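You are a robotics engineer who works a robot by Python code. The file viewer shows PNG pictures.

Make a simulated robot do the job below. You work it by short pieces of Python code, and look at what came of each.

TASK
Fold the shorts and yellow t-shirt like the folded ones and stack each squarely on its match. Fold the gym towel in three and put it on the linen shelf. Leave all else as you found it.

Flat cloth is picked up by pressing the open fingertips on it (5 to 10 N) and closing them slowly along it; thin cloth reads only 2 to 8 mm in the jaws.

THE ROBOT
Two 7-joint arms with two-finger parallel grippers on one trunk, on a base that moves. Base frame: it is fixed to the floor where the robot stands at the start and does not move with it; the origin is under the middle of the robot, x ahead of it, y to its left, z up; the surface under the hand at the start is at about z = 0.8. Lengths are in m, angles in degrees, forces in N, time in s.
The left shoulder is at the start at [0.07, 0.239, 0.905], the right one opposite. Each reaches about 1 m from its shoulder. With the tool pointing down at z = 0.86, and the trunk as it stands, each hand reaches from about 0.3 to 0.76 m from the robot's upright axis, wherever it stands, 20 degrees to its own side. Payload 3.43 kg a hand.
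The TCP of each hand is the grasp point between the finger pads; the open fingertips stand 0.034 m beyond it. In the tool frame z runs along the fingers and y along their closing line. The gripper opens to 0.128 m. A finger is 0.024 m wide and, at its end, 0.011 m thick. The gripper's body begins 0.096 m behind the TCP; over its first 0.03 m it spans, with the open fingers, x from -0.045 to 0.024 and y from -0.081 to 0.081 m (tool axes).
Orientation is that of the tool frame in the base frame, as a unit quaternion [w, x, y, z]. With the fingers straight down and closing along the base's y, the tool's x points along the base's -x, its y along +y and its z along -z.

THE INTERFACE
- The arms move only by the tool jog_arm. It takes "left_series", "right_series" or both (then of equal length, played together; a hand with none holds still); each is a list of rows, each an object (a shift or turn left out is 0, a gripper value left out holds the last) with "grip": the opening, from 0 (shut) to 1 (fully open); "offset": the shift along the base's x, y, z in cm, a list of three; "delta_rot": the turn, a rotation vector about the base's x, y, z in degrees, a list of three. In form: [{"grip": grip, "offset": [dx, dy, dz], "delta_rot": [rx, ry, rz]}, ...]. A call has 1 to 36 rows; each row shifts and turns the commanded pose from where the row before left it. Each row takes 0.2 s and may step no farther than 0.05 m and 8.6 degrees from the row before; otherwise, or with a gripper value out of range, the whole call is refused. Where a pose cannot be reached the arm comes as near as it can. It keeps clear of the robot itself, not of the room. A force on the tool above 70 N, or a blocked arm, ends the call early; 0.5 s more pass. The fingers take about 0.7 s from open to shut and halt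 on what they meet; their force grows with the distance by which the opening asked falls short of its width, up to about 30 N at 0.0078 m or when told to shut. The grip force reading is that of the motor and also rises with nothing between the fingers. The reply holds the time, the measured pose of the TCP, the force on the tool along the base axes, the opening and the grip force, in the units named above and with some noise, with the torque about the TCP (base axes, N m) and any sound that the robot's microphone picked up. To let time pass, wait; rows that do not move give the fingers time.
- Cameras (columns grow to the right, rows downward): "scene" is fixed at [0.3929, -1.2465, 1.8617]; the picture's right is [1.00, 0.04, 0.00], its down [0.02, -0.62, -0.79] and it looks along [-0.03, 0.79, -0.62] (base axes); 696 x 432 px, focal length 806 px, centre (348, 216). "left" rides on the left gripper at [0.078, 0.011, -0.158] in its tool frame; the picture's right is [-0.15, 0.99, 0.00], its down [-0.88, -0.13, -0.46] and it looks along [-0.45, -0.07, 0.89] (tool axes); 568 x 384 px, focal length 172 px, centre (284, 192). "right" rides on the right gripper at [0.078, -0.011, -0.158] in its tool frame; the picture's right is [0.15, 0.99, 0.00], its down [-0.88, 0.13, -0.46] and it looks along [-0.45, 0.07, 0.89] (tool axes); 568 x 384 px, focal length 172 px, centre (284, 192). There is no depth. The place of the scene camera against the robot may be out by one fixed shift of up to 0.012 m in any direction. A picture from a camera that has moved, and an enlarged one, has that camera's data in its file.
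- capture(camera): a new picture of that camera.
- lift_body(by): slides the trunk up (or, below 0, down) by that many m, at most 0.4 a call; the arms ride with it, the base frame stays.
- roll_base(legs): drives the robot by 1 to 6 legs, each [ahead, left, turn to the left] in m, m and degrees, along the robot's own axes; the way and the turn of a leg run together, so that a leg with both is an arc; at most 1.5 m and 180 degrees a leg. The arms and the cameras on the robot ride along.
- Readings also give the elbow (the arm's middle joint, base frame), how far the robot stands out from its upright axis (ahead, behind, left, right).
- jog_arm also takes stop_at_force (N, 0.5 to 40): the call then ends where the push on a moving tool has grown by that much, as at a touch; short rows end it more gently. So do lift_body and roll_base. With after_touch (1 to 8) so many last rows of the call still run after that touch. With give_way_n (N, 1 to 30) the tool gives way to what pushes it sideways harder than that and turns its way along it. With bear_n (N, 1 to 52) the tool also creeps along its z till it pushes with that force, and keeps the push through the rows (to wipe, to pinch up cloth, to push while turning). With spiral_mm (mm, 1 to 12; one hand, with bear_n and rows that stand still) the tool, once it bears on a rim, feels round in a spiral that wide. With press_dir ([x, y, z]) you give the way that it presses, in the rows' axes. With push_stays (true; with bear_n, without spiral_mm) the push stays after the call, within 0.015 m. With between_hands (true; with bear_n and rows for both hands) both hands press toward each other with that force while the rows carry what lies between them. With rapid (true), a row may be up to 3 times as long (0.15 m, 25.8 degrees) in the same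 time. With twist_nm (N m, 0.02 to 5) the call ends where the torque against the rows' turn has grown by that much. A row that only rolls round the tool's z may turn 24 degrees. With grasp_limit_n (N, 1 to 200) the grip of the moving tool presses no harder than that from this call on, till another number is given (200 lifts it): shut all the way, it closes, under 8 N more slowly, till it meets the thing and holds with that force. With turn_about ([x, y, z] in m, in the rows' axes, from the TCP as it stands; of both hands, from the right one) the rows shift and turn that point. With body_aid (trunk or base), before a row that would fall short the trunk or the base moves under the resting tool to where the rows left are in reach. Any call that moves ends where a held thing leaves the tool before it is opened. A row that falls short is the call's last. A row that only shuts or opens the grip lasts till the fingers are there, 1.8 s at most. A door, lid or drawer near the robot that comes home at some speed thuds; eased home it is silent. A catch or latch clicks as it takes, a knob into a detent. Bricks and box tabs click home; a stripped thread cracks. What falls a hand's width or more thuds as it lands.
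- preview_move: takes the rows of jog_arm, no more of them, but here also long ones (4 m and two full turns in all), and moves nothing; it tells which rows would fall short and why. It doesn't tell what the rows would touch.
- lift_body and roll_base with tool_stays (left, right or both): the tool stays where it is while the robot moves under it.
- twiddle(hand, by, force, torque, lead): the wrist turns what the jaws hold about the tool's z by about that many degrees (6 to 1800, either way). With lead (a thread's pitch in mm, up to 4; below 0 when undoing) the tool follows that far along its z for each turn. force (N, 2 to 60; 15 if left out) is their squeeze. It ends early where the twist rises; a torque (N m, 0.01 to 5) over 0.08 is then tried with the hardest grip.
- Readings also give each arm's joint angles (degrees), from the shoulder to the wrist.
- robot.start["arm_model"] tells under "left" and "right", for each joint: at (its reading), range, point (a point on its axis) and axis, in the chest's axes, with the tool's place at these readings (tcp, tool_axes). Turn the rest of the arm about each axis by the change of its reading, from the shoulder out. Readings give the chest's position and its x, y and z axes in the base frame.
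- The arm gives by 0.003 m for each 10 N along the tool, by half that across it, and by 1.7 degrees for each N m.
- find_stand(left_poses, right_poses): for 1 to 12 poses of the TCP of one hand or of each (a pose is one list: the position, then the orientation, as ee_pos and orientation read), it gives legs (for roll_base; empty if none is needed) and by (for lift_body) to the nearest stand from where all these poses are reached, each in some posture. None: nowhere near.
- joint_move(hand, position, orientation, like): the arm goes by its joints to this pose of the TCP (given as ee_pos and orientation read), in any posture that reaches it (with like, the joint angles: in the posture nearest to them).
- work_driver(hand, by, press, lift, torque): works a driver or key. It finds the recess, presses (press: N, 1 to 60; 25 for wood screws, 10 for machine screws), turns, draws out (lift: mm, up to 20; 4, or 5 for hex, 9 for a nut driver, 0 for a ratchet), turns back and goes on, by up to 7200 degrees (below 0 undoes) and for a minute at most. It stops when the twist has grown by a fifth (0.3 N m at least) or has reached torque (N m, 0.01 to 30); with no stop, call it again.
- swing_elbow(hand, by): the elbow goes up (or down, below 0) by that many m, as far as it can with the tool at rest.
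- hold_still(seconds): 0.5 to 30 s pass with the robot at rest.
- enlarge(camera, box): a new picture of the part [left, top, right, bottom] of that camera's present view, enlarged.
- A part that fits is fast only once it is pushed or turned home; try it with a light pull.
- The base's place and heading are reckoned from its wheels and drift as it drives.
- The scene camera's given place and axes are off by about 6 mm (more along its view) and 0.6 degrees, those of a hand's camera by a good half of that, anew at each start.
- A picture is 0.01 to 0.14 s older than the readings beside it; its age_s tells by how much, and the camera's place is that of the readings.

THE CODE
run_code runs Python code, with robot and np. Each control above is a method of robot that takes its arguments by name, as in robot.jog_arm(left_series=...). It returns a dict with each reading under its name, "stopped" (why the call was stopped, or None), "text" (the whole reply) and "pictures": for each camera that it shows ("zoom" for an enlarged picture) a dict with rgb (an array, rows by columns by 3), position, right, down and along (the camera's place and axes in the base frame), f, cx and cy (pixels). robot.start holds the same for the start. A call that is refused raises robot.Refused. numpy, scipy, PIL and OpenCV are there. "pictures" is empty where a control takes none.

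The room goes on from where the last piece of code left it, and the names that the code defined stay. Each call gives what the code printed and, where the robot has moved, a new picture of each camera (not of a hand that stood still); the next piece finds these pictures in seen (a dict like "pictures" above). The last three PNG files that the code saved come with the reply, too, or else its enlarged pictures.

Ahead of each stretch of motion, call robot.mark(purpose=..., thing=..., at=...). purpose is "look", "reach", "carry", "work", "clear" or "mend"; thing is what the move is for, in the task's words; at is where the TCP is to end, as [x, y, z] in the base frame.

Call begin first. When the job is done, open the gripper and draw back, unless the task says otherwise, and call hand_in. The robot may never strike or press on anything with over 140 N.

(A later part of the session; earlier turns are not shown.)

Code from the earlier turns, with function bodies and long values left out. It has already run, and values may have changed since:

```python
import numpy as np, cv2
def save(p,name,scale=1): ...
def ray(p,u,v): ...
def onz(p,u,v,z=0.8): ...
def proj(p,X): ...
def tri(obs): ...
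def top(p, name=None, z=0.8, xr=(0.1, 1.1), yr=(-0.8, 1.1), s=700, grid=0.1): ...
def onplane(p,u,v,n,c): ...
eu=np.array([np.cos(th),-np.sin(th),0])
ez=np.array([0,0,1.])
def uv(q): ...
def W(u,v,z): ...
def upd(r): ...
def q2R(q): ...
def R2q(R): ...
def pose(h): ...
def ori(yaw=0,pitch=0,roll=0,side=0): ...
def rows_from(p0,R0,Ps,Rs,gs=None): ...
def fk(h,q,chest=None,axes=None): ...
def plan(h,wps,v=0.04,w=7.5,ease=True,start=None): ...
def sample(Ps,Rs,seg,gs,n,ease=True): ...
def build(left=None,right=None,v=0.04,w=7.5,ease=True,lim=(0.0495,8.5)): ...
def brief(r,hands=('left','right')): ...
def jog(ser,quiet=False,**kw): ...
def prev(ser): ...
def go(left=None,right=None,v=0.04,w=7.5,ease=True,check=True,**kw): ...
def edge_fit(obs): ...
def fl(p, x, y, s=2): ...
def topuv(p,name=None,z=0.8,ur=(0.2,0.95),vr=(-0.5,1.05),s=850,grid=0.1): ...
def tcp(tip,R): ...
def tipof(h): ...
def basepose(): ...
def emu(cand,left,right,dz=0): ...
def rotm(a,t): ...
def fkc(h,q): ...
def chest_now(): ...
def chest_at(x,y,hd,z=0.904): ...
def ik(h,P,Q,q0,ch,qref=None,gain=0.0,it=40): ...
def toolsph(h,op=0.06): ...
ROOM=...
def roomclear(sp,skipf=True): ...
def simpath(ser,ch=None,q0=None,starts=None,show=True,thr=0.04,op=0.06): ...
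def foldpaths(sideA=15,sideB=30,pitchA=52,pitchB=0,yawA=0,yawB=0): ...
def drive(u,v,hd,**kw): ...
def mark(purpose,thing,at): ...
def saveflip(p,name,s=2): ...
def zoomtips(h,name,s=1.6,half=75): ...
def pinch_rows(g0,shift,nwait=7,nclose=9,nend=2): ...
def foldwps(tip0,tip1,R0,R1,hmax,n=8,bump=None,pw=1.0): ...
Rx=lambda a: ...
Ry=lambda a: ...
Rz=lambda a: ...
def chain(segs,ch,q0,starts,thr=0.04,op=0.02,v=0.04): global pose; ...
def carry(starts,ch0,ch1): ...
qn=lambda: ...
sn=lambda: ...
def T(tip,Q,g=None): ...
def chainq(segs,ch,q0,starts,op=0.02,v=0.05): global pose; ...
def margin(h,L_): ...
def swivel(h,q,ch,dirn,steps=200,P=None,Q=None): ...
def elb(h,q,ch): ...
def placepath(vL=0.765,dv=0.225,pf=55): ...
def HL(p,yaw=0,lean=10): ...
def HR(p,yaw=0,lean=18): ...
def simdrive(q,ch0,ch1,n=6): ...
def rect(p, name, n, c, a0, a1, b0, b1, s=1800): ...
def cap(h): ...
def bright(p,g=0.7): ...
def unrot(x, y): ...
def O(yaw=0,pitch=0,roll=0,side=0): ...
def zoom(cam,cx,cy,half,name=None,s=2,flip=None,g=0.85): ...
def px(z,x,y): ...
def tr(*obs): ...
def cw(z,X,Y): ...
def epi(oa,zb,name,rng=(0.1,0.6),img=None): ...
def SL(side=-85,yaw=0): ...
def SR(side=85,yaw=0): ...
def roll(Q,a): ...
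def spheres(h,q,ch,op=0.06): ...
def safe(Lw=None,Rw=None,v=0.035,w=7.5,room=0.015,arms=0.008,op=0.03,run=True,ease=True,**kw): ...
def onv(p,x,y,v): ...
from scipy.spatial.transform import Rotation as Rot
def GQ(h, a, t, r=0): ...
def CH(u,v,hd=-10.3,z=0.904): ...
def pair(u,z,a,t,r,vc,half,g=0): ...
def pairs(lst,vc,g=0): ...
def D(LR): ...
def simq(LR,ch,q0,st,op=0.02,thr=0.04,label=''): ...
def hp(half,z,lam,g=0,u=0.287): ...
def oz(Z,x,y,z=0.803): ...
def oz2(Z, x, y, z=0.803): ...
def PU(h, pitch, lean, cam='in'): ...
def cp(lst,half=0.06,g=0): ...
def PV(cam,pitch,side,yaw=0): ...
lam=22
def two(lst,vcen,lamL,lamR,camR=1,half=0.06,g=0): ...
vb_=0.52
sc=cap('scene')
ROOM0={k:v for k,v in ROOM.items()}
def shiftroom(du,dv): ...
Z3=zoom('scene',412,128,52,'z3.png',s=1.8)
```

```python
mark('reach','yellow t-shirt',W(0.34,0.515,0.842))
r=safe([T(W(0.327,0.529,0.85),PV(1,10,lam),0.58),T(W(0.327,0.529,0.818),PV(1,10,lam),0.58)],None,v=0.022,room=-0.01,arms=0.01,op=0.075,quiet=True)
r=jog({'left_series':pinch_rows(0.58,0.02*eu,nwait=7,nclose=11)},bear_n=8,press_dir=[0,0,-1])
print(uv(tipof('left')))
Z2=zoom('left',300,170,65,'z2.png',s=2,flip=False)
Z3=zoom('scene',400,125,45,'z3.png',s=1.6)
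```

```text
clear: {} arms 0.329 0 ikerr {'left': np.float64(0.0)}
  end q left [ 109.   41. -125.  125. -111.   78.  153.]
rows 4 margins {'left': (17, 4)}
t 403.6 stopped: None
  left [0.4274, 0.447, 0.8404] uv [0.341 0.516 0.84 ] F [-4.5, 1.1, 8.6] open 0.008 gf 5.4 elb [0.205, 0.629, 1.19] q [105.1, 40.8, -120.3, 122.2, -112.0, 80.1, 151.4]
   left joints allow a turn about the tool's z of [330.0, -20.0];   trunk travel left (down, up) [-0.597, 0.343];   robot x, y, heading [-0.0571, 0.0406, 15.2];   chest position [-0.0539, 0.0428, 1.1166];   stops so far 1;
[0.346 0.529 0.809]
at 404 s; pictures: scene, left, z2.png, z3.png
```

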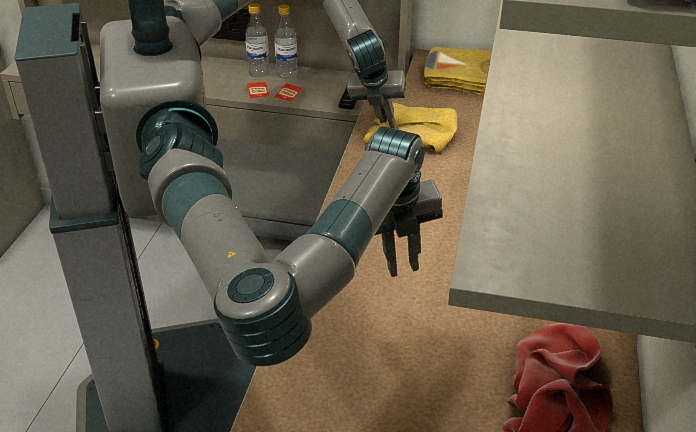

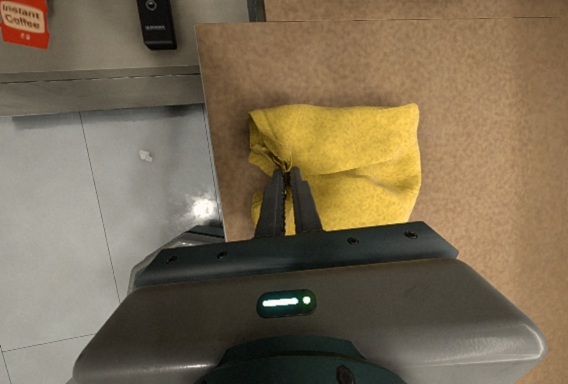

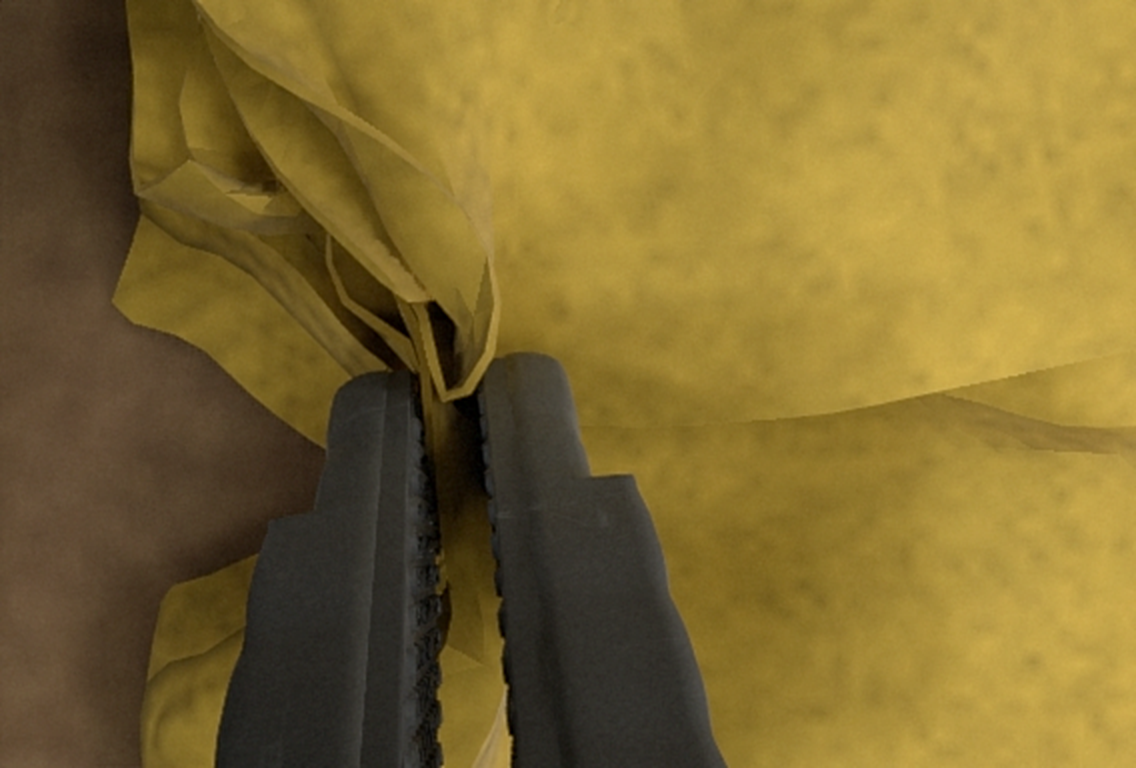

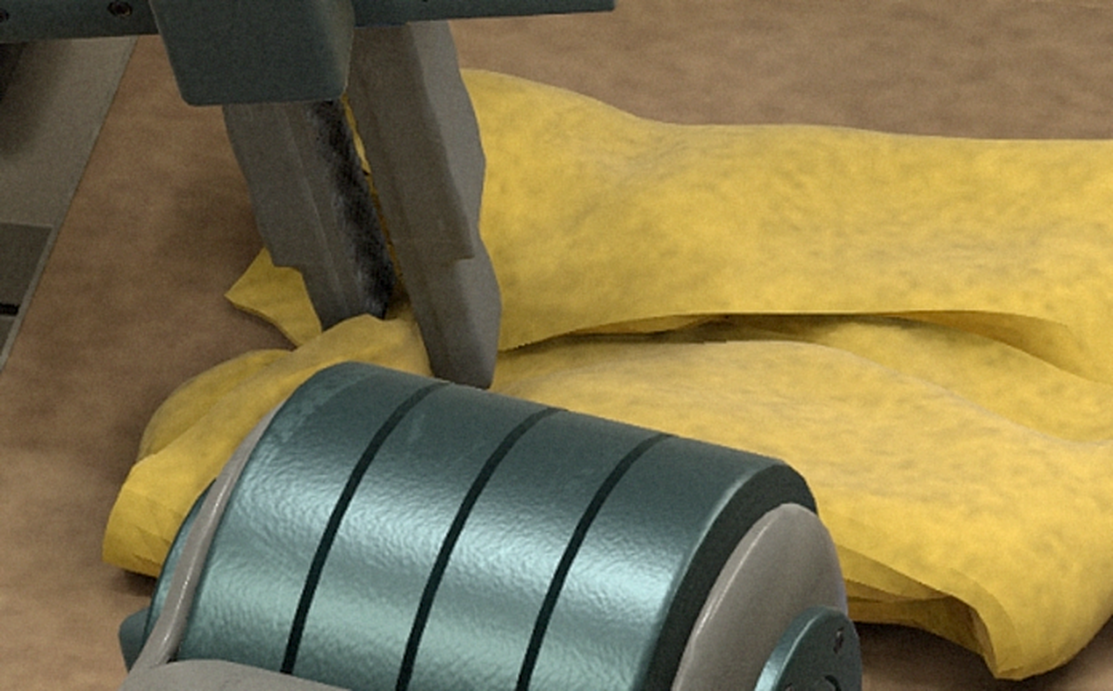

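```python
mark('carry','yellow t-shirt',W(0.57,0.83,0.88))
r=safe([T(W(0.352,0.529,0.845),PV(1,9,lam),0),T(W(0.372,0.529,0.90),PV(1,6,lam),0)],None,v=0.02,room=-0.01,arms=0.01,op=0.01)
Z2=zoom('left',300,170,65,'z2.png',s=2,flip=False)
Z3=zoom('scene',405,112,45,'z3.png',s=1.6)
```

```text
clear: {} arms 0.329 5 ikerr {'left': np.float64(0.0)}
  end q left [ 113.   37. -116.  115.  -97.   85.  141.]
rows 6 margins {'left': (22, 7)}
t 405.6 stopped: None
  left [0.4559, 0.4426, 0.9281] uv [0.369 0.517 0.928] F [-1.1, -0.7, -0.2] open 0.0074 gf 3.9 elb [0.208, 0.612, 1.241] q [112.6, 38.1, -115.4, 115.2, -97.4, 85.4, 140.8]
   left joints allow a turn about the tool's z of [310.0, -30.0];   trunk travel left (down, up) [-0.597, 0.343];   robot x, y, heading [-0.057, 0.0406, 15.2];   chest position [-0.0527, 0.0432, 1.1167];   stops so far 1;
at 406 s; pictures: scene, left, z2.png, z3.png
```

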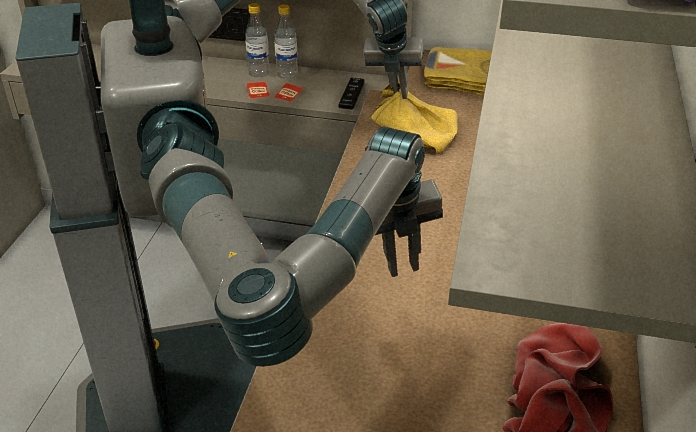

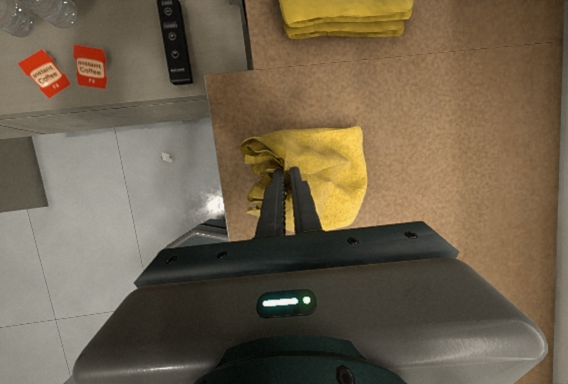

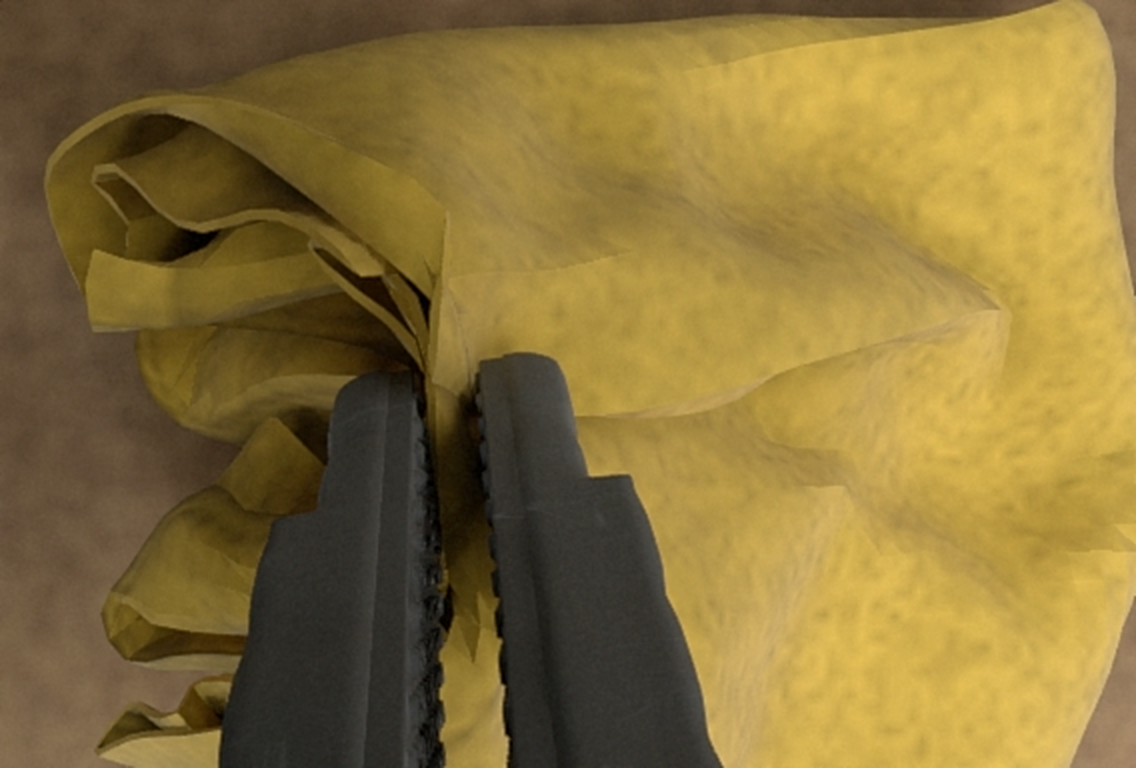

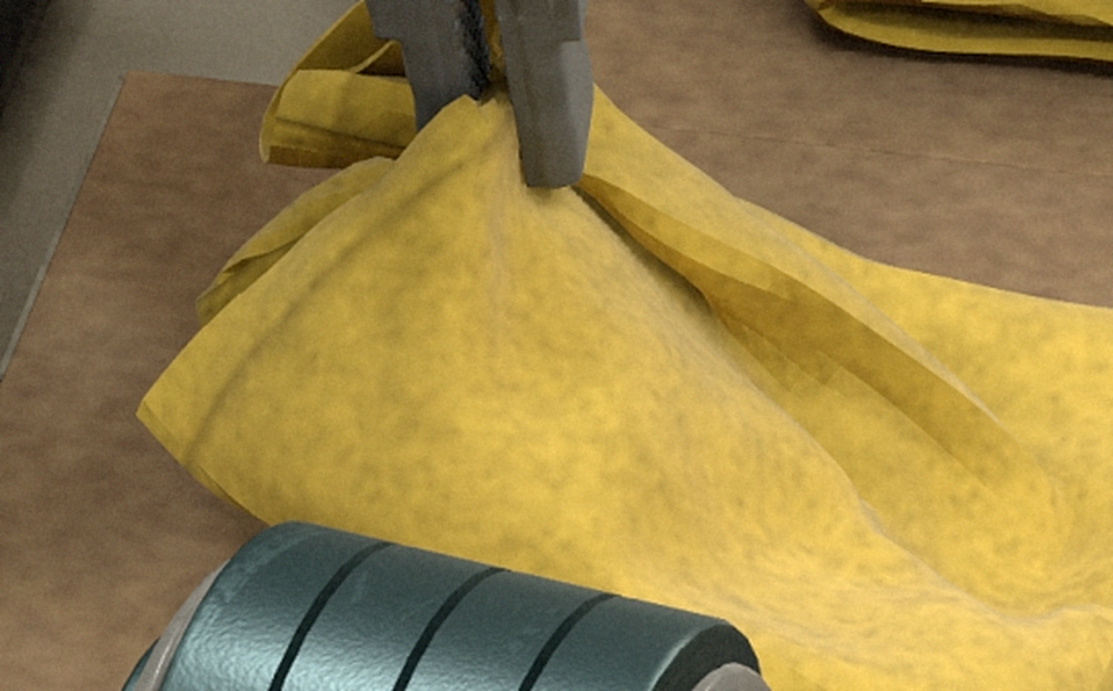

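```python
r=safe([T(W(0.41,0.529,0.96),PV(1,4,lam),0),T(W(0.43,0.529,0.985),PV(1,2,lam),0)],None,v=0.02,room=0.0,arms=0.01,op=0.01)
Z2=zoom('left',300,170,65,'z2.png',s=2,flip=False)
Z3=zoom('scene',420,100,55,'z3.png',s=1.6)
```

```text
clear: {} arms 0.329 6 ikerr {'left': np.float64(0.0)}
  end q left [ 117.   30. -112.   98.  -87.   92.  128.]
rows 7 margins {'left': (23, 6)}
t 407.5 stopped: None
  left [0.5147, 0.4307, 1.0169] uv [0.429 0.516 1.017] F [-0.4, -0.1, -0.3] open 0.0074 gf 4.5 elb [0.235, 0.567, 1.283] q [117.2, 30.3, -111.7, 98.3, -86.5, 91.8, 127.9]
   left joints allow a turn about the tool's z of [300.0, -40.0];   trunk travel left (down, up) [-0.597, 0.343];   robot x, y, heading [-0.057, 0.0406, 15.2];   chest position [-0.0524, 0.0429, 1.1168];   stops so far 1;
at 408 s; pictures: scene, left, z2.png, z3.png
```

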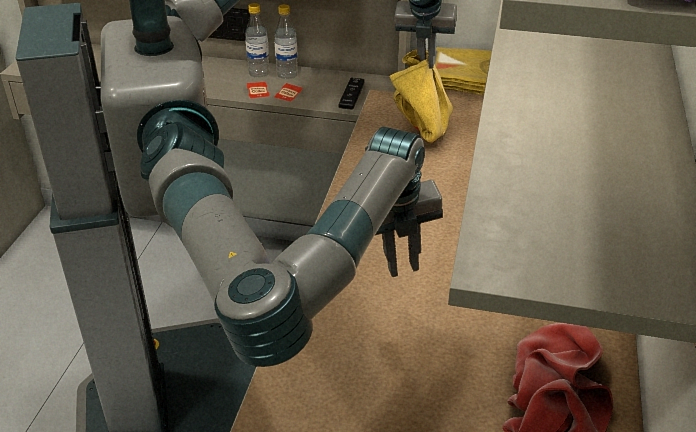

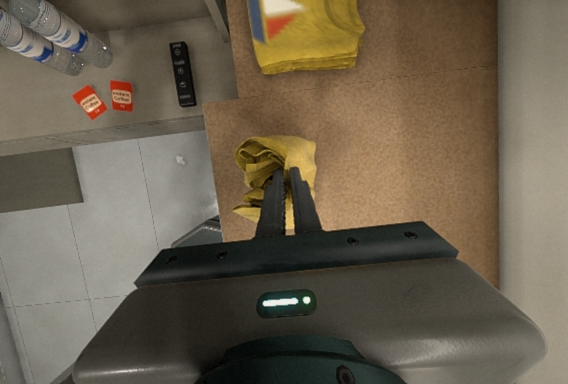

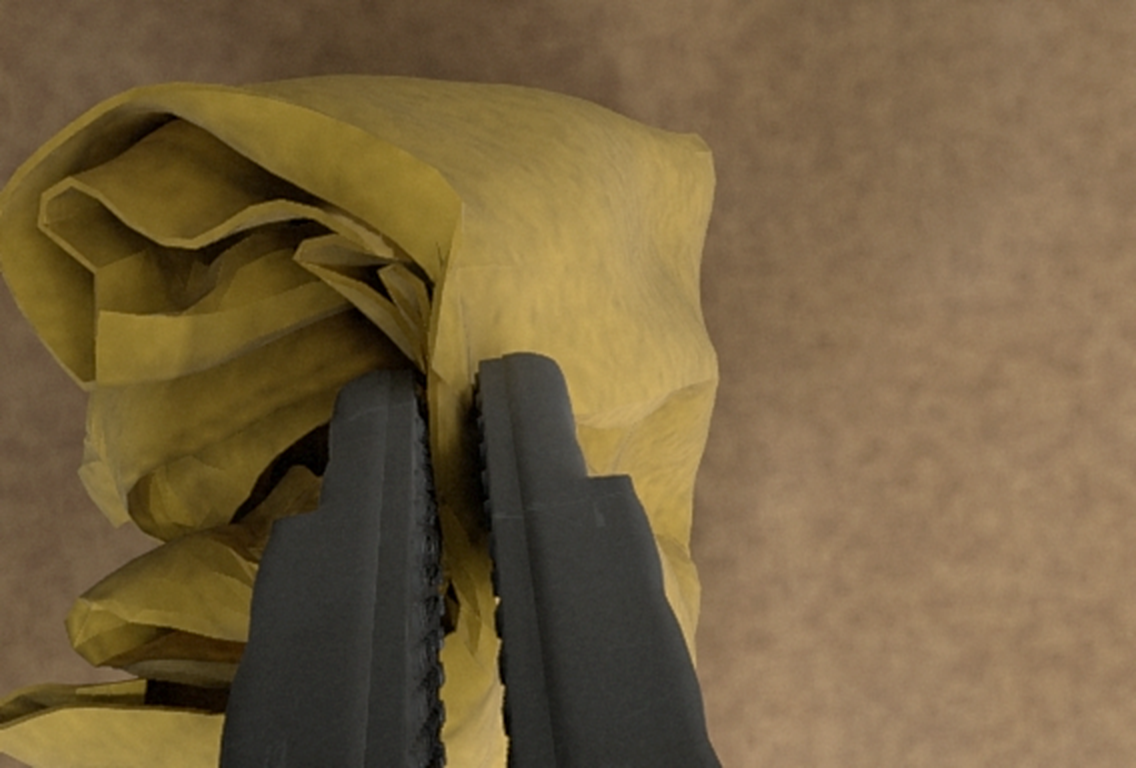

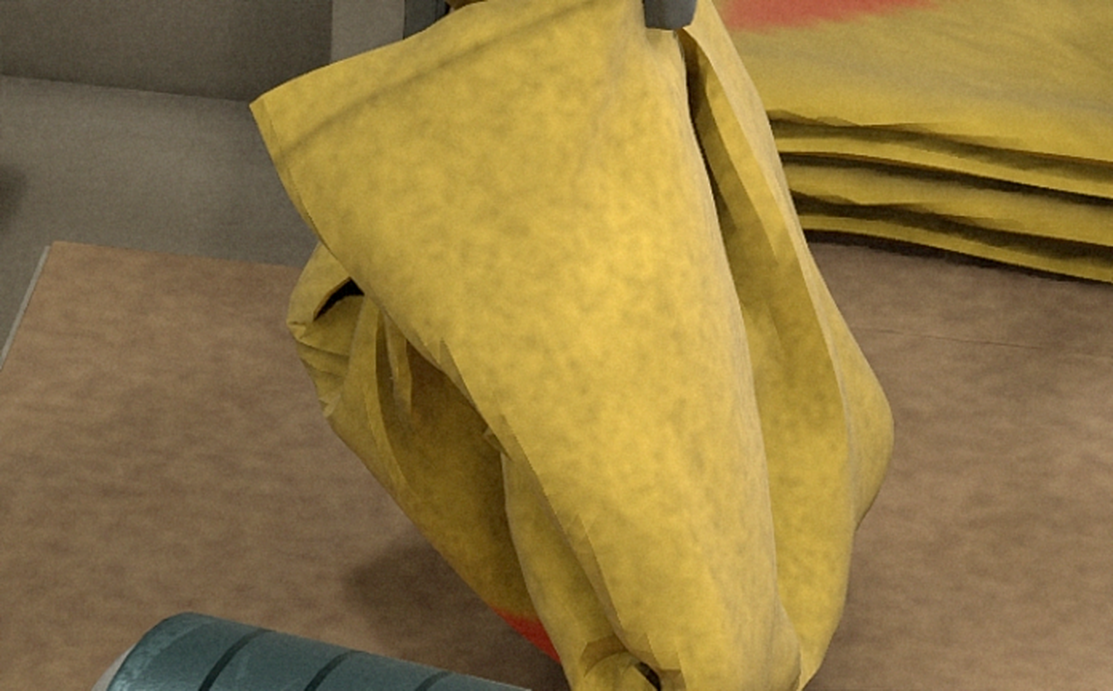

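```python
mark('mend','yellow t-shirt',W(0.50,0.545,0.86))
vv=0.555
LW=[T(W(0.40,0.54,1.015),PV(1,-10,lam),0),T(W(0.335,vv,1.0),PV(1,-25,lam),0),T(W(0.345,vv,0.955),PV(1,-32,lam),0),T(W(0.40,vv,0.895),PV(1,-32,lam),0),T(W(0.46,vv,0.85),PV(1,-18,lam),0),T(W(0.50,vv,0.826),PV(1,2,lam),0)]
r=safe(LW,None,v=0.025,room=0.008,arms=0.01,op=0.01)
Z2=zoom('left',230,160,100,'z2.png',s=2,flip=False)
Z3=zoom('scene',420,112,55,'z3.png',s=1.6)
```

```text
clear: {('left', 'shelf'): (0.009, 'row', 9, 'sph', 27)} arms 0.329 4 ikerr {'left': np.float64(0.0)}
  end q left [ 107.   20. -127.   83.  -89.   72.  125.]
rows 16 margins {'left': (9, 6)}
t 412.0 stopped: None
  left [0.5876, 0.4445, 0.8573] uv [0.499 0.542 0.857] F [-2.0, 0.4, 1.7] open 0.0051 gf 29.9 elb [0.297, 0.531, 1.198] q [103.9, 22.8, -120.3, 83.5, -94.0, 77.8, 125.3]
   left joints allow a turn about the tool's z of [290.0, -50.0];   trunk travel left (down, up) [-0.597, 0.343];   robot x, y, heading [-0.0571, 0.0406, 15.2];   chest position [-0.0525, 0.0429, 1.1161];   stops so far 1;
at 413 s; pictures: scene, left, z2.png, z3.png
```

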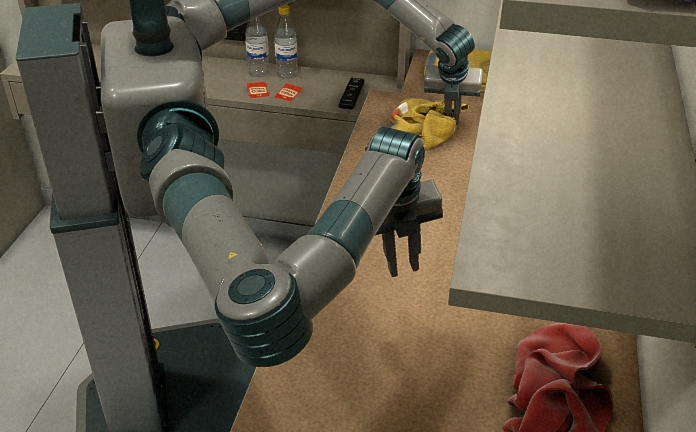

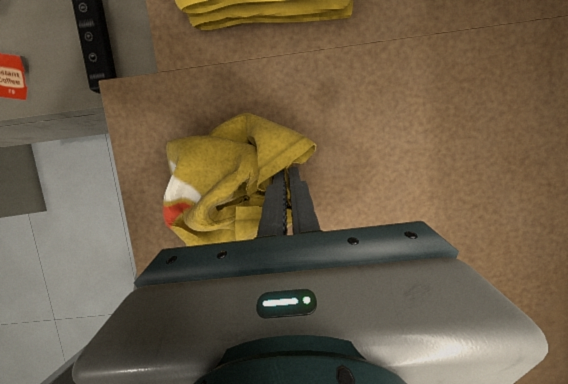

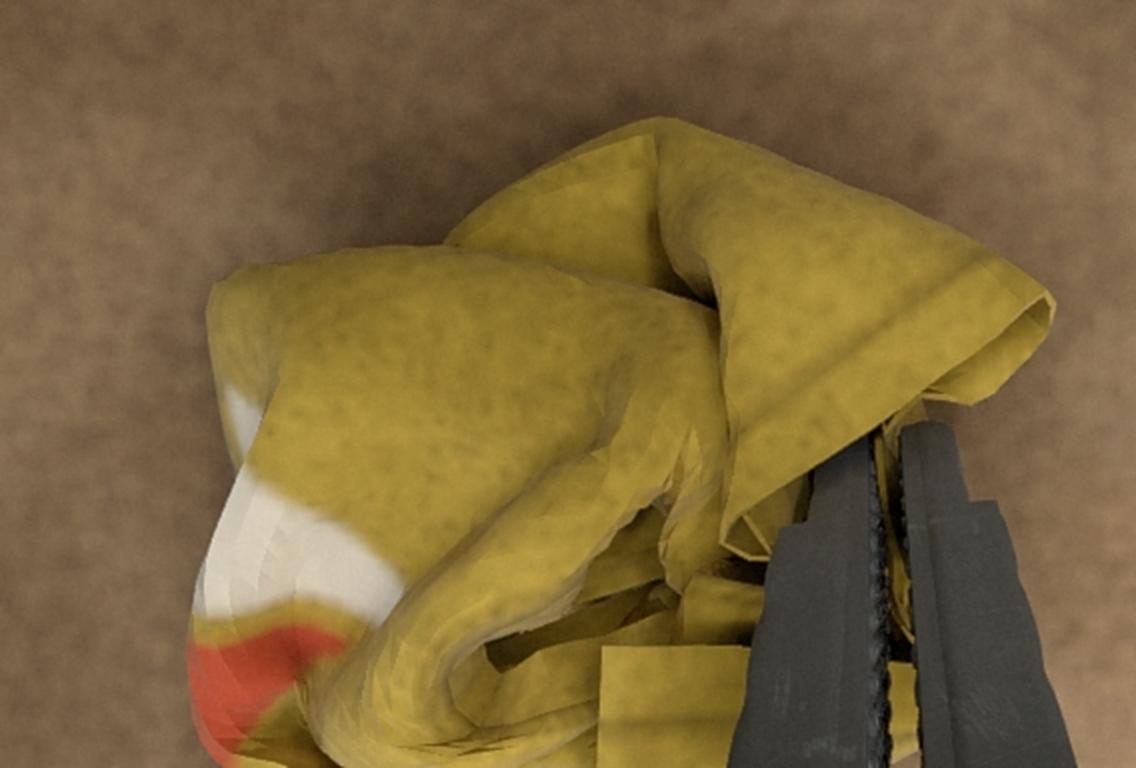

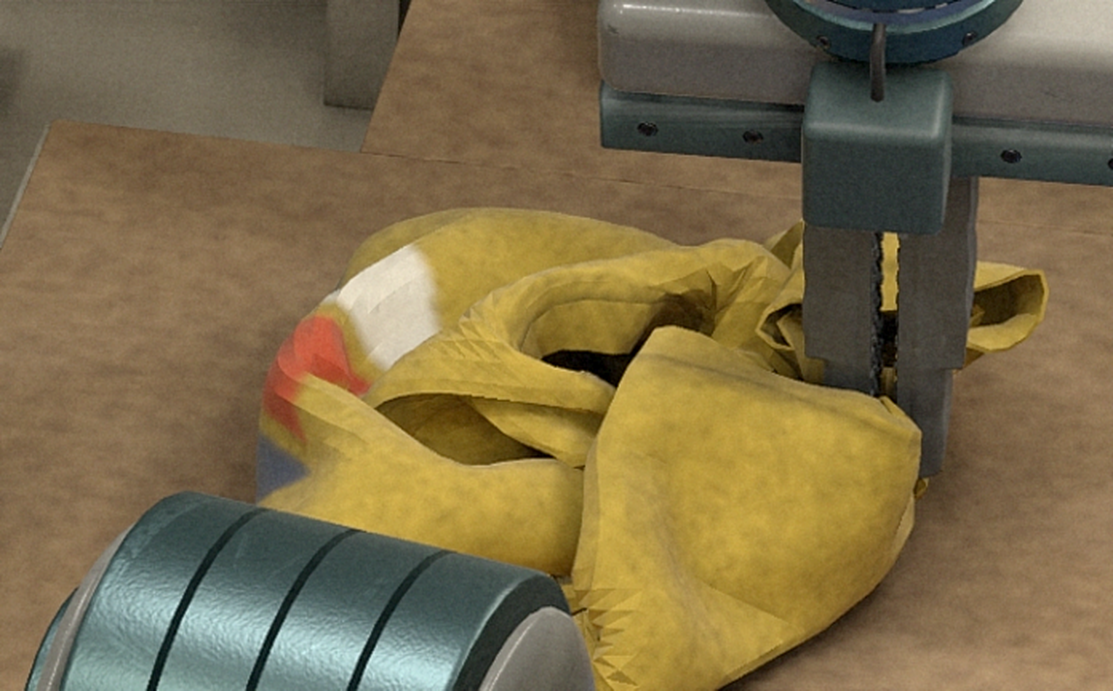

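```python
mark('mend','yellow t-shirt',W(0.36,0.42,1.30))
LW=[T(W(0.47,0.55,0.90),PV(1,4,lam),0),T(W(0.41,0.52,1.05),PV(1,4,15),0),T(W(0.38,0.47,1.20),PV(1,6,5),0),T(W(0.37,0.42,1.27),PV(1,10,-10),0)]
r=safe(LW,None,v=0.035,room=0.015,arms=0.01,op=0.01)
Z3=zoom('scene',395,80,90,'z3.png',s=1.6)
```

```text
clear: {} arms 0.329 14 ikerr {'left': np.float64(0.0)}
  end q left [135.  34. -96.  82. -50. 100. 118.]
rows 15 margins {'left': (14, 6)}
t 416.5 stopped: None
  left [0.4344, 0.3539, 1.3032] uv [0.364 0.426 1.303] F [-0.7, 0.5, -1.1] open 0.0048 gf 30.0 elb [0.148, 0.57, 1.378] q [135.0, 34.5, -94.9, 82.5, -50.5, 100.5, 119.2]
   left joints allow a turn about the tool's z of [300.0, -80.0];   trunk travel left (down, up) [-0.597, 0.343];   robot x, y, heading [-0.057, 0.0406, 15.2];   chest position [-0.0529, 0.043, 1.1165];   stops so far 1;
at 417 s; pictures: scene, left, z3.png
```

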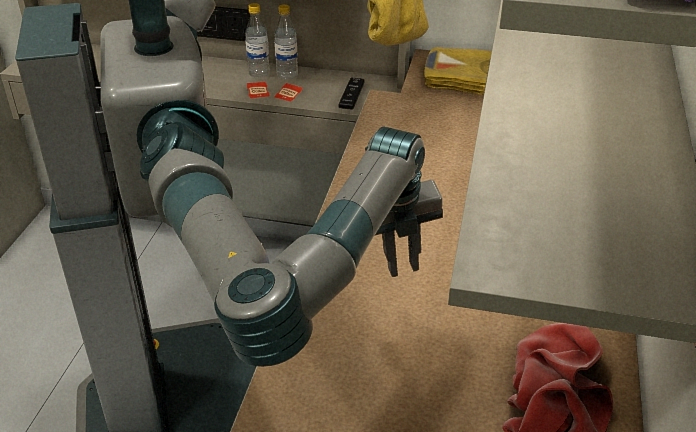

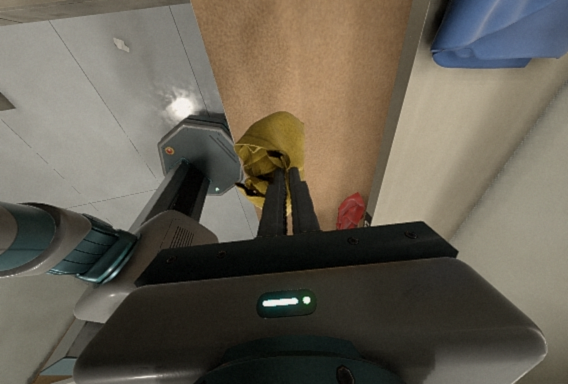

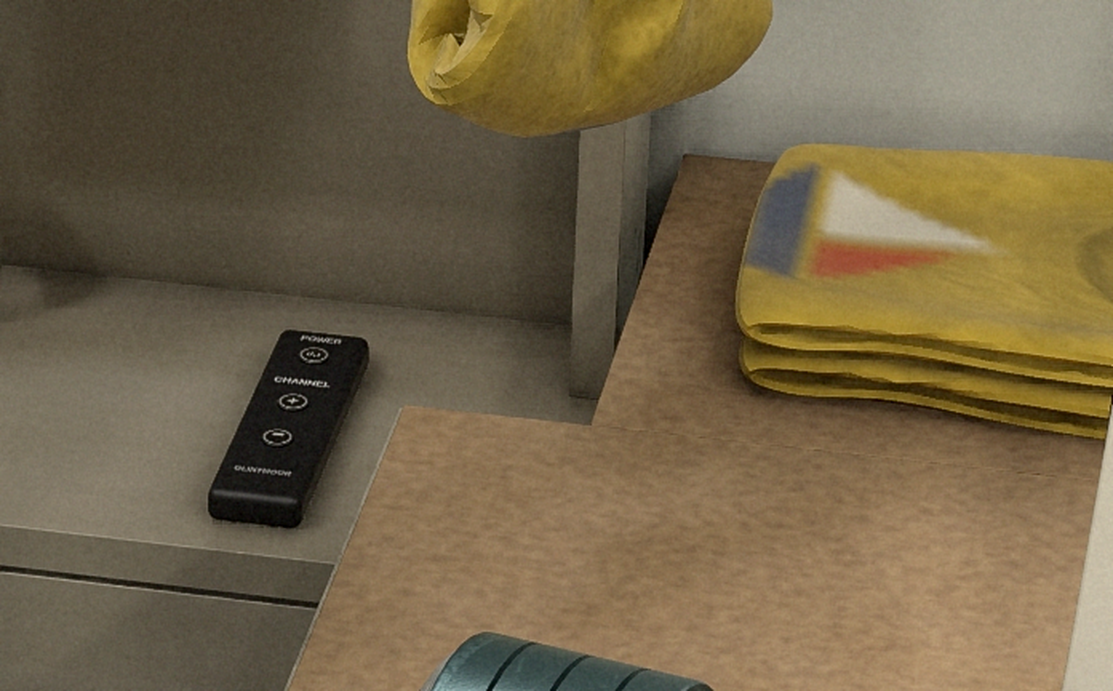

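```python
ch1=CH(-0.20,-0.05,-10.3,chest_now()[0][2])
simdrive(qn(),chest_now(),ch1)
mark('mend','yellow t-shirt',W(0.36,0.11,1.30))
drive(-0.20,-0.05,-10.3)
print(uv(tipof('left')),uv(tipof('right')))
for h in ['left','right']: print([uv(pose(h)[1].as_matrix()[:,i]).round(2).tolist() for i in range(3)])
for kw in [(85,0),(68,-42)]:
    print([uv(SR(*kw).as_matrix()[:,i]).round(2).tolist() for i in range(3)])
print([uv(SL(-85,0).as_matrix()[:,i]).round(2).tolist() for i in range(3)])
```

```text
drive {('right', 'shelf'): (0.041, 0.0, 25)}
t 419.1 stopped: None
  left [0.3753, 0.0576, 1.3026] uv [0.359 0.124 1.303] F [-0.3, 0.5, -0.5] open 0.0048 gf 29.7 elb [0.21, 0.376, 1.378] q [135.0, 34.5, -94.9, 82.6, -50.5, 100.4, 119.3]
  right [0.1302, -0.4685, 0.9729] uv [ 0.212 -0.438  0.973] F [0.6, -0.5, -1.1] open 0.0262 gf 0.1 elb [-0.185, -0.684, 1.163] q [133.5, 82.5, -119.5, 134.1, -77.8, 85.2, -39.7]
   trunk travel left (down, up) [-0.597, 0.343];   robot x, y, heading [-0.2047, -0.0048, -10.8];   chest position [-0.1991, -0.0106, 1.1165];   stops so far 1;
base uv [-0.201 -0.041  0.   ]
[0.362 0.116 1.27 ] [ 0.216 -0.433  0.94 ]
[[0.45, 0.88, -0.17], [0.89, -0.43, 0.18], [0.08, -0.23, -0.97]]
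[[-0.01, 0.99, 0.13], [0.99, -0.01, 0.13], [0.13, 0.13, -0.98]]
[[-0.0, 0.09, 1.0], [1.0, 0.0, 0.0], [-0.0, 1.0, -0.09]]
[[0.25, 0.28, 0.93], [0.74, -0.67, 0.0], [0.62, 0.69, -0.37]]
[[-0.0, -0.09, 1.0], [-1.0, 0.0, -0.0], [0.0, -1.0, -0.09]]
at 419 s; pictures: scene, right, left
```

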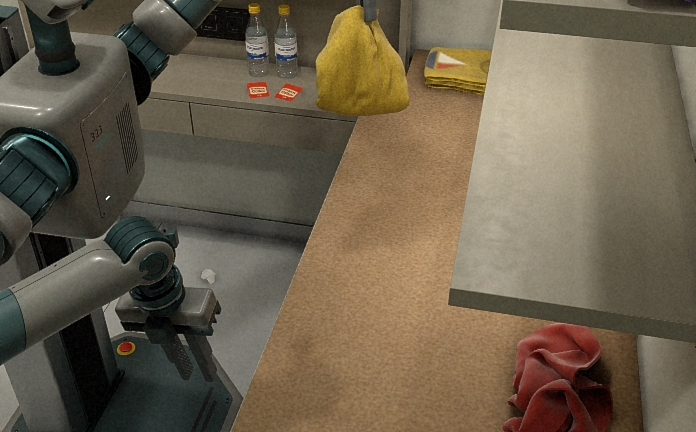

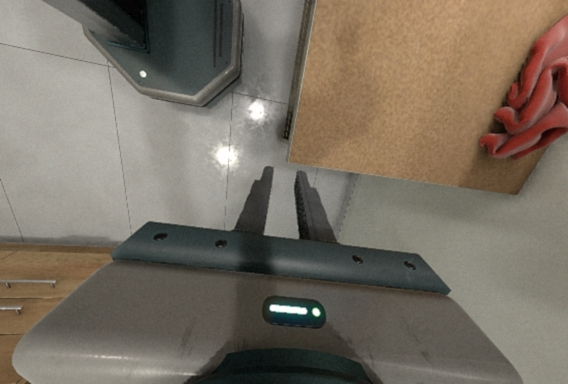

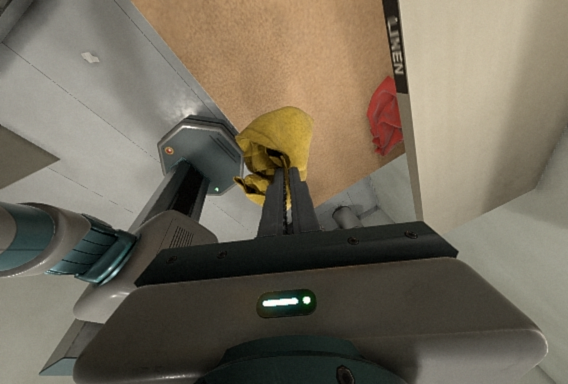

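```python
Z3=zoom('scene',362,58,62,'z3.png',s=1.8)
Z2=zoom('left',272,165,62,'z2.png',s=2.2,flip=False)
```

```text
at 423 s; pictures: z3.png, z2.png
```

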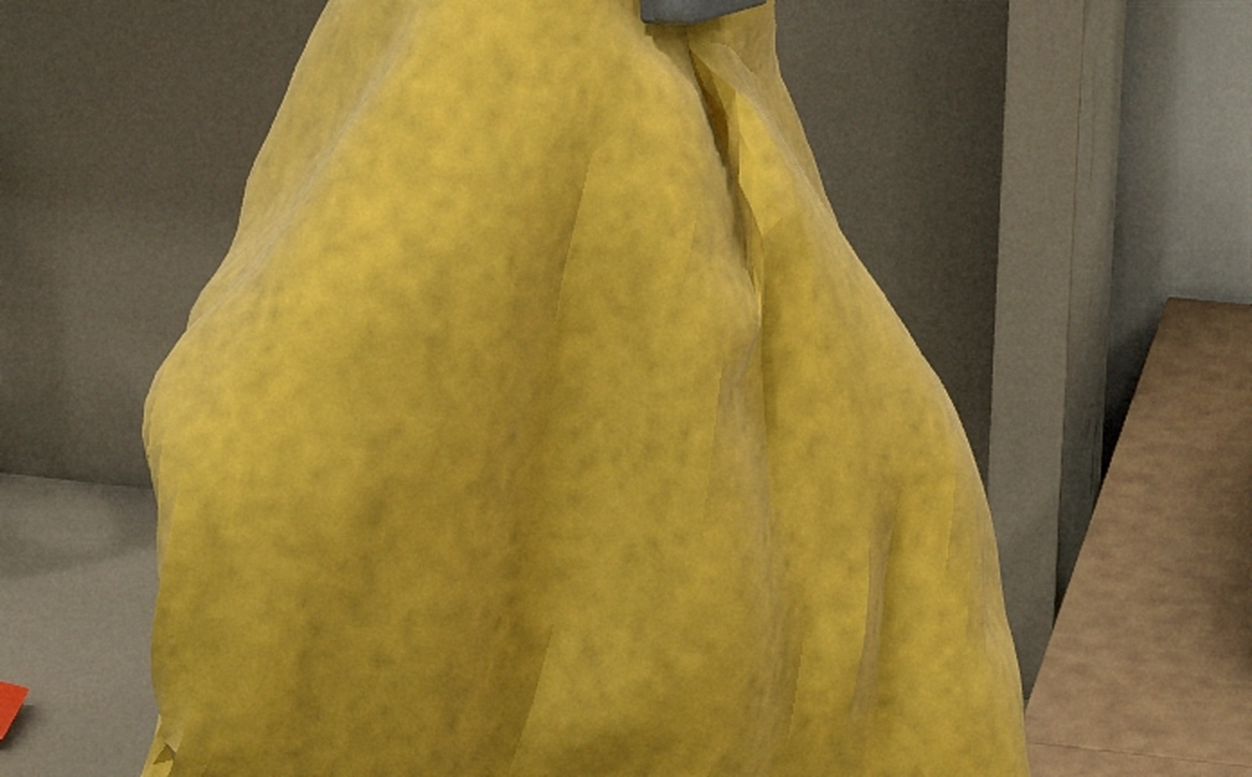

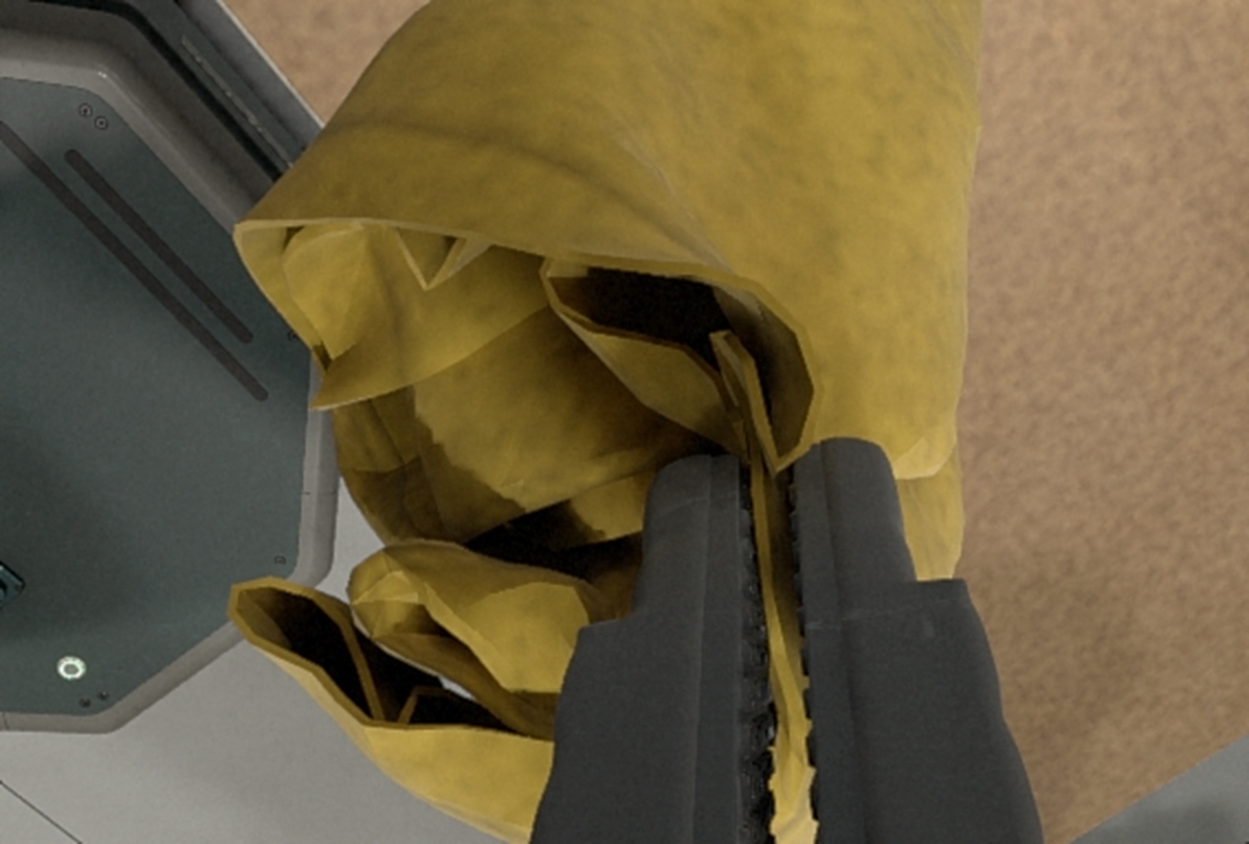

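```python
shiftroom(0.005,0)
Ql=Rot.from_rotvec(np.radians(72)*ez)*pose('left')[1]
Lw=[T(W(0.42,0.08,1.19),Ql,0)]
Rw=[T(W(0.26,-0.33,1.05),PV(1,8,35),0.3),T(W(0.31,-0.18,1.17),SR(65,-20),0.35),T(W(0.335,-0.09,1.19),SR(72,-28),0.35)]
mark('mend','yellow t-shirt',W(0.37,0.02,1.17))
r=safe(Lw,Rw,v=0.04,room=0.015,arms=0.015,op=0.045)
Z3=zoom('scene',385,75,62,'z3.png',s=1.8)
Z2=zoom('right',284,140,70,'z2.png',s=2,flip=False)
```

```text
clear: {} arms 0.147 11 ikerr {'left': np.float64(0.001), 'right': np.float64(0.0)}
  end q left [ 157.   10. -147.   89.  -30.   66.  172.]
  end q right [ 151.   47. -138.  132.  -66.   -2.    7.]
rows 12 margins {'left': (0, 3), 'right': (9, 3)}
t 425.6 stopped: None
  left [0.4186, 0.005, 1.224] uv [0.411 0.08  1.224] F [-0.5, 0.8, -0.3] open 0.0048 gf 30.1 elb [0.108, 0.241, 1.497] q [157.2, 10.9, -146.4, 89.2, -30.9, 66.1, 172.2]
  right [0.2927, -0.1744, 1.2011] uv [ 0.319 -0.119  1.201] F [-1.6, -2.1, -3.1] open 0.0432 gf 0.1 elb [-0.072, -0.584, 1.375] q [152.1, 47.5, -138.4, 132.7, -66.8, -2.4, 8.5]
   left joints allow a turn about the tool's z of [360.0, 0.0];   right joints allow a turn about the tool's z of [320.0, -270.0];   trunk travel left (down, up) [-0.597, 0.343];   robot x, y, heading [-0.2047, -0.0047, -10.8];   chest position [-0.1996, -0.0106, 1.116];   stops so far 1;
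at 427 s; pictures: scene, right, left, z3.png, z2.png
```

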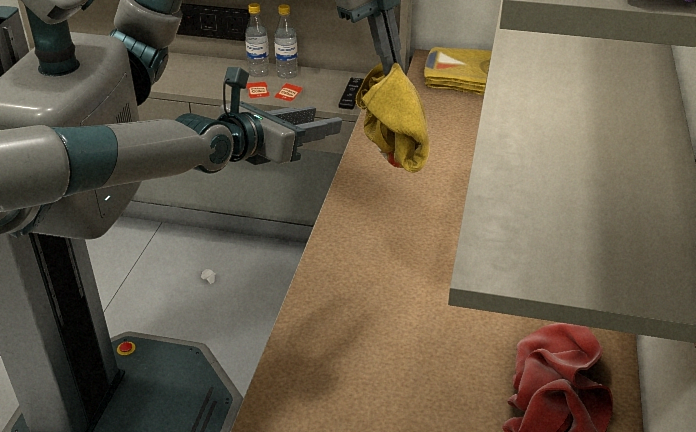

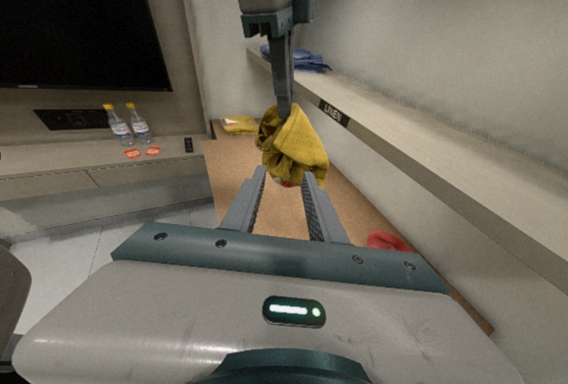

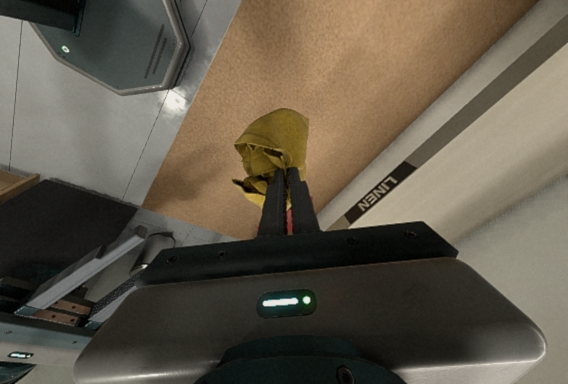

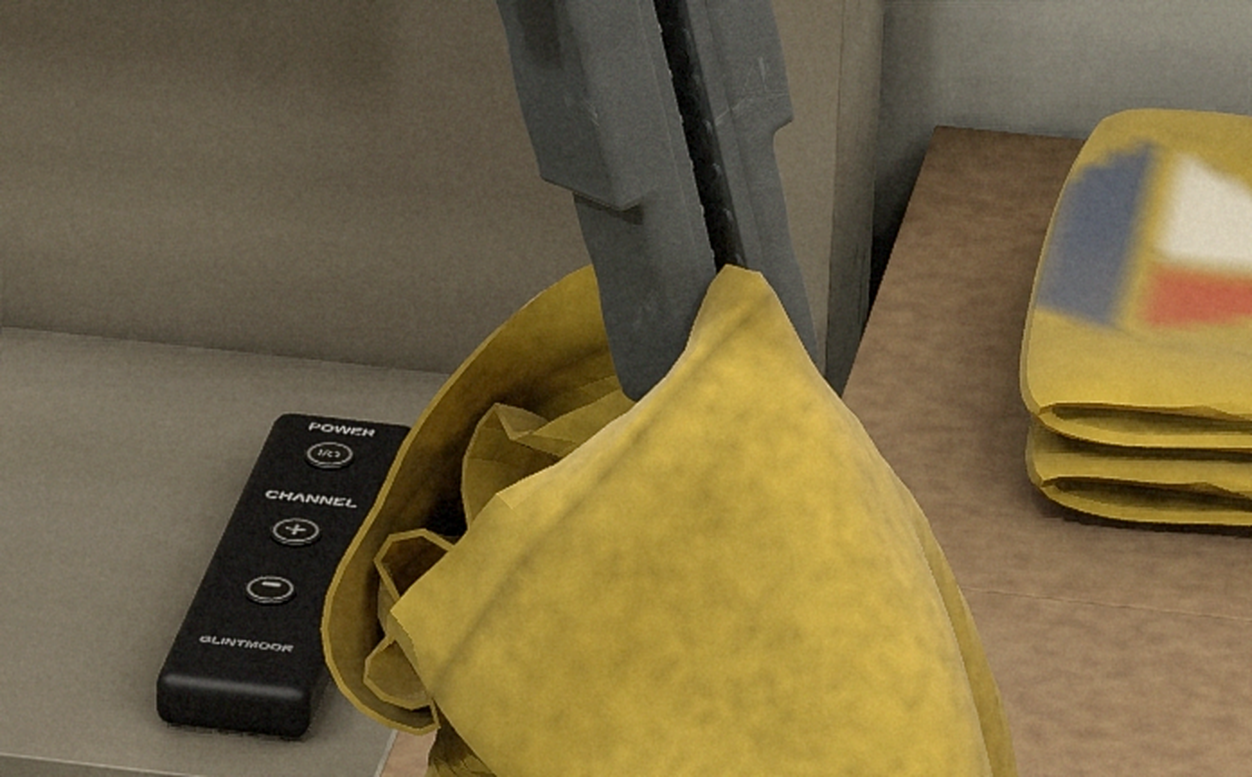

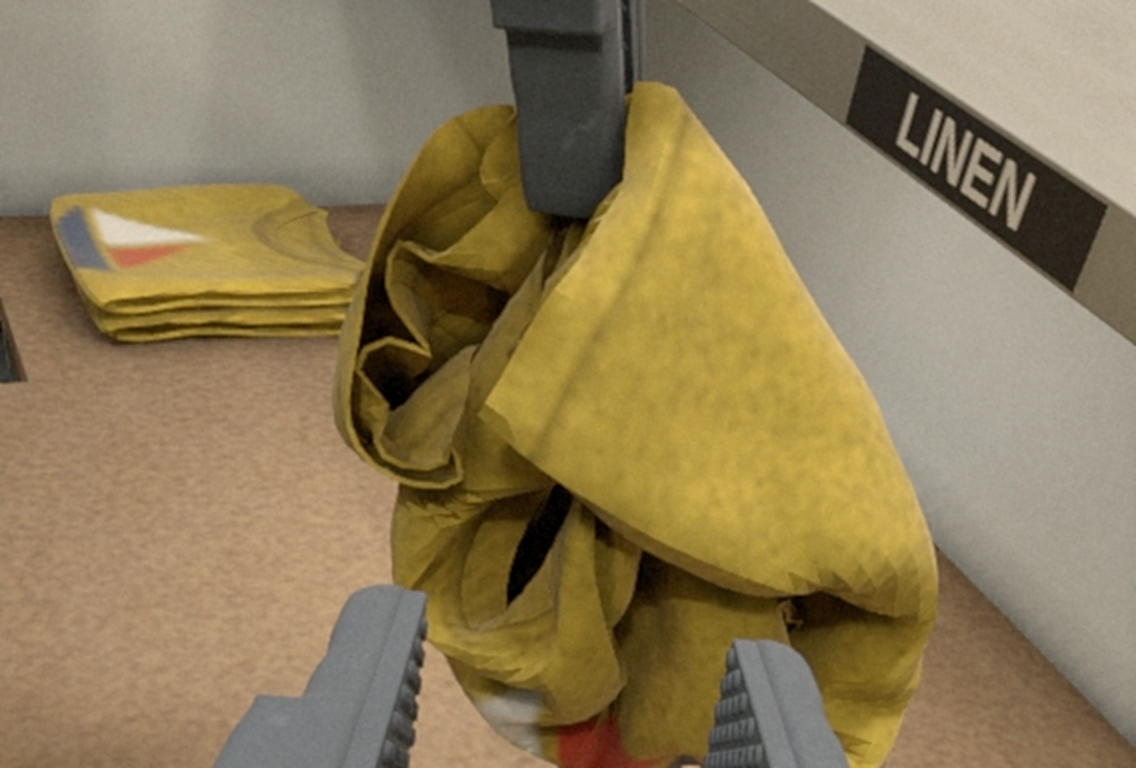

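```python
print('tip',tr((Z3,393,608),(Z2,482,412)))
print('hem kink',tr((Z3,498,495),(Z2,548,287)))
print('top',tr((Z3,735,267),(Z2,645,84)))
print('stitch end',tr((Z3,432,690),(Z2,527,458)))
print('L tip',tr((Z3,435,728),(Z2,460,482)))
Z4=zoom('left',255,180,40,'z4.png',s=1.5,flip=False)
print(uv(tipof('left')),uv(tipof('right')))
```

```text
tip (array([0.37 , 0.021, 1.172]), array([0.004, 0.004]))
hem kink (array([0.386, 0.029, 1.194]), array([0.002, 0.002]))
top (array([0.42 , 0.061, 1.223]), array([0.003, 0.003]))
stitch end (array([0.378, 0.013, 1.164]), array([0.003, 0.003]))
L tip (array([0.374, 0.037, 1.142]), array([0.003, 0.003]))
[0.419 0.08  1.191] [ 0.334 -0.091  1.191]
at 429 s; pictures: z4.png
```

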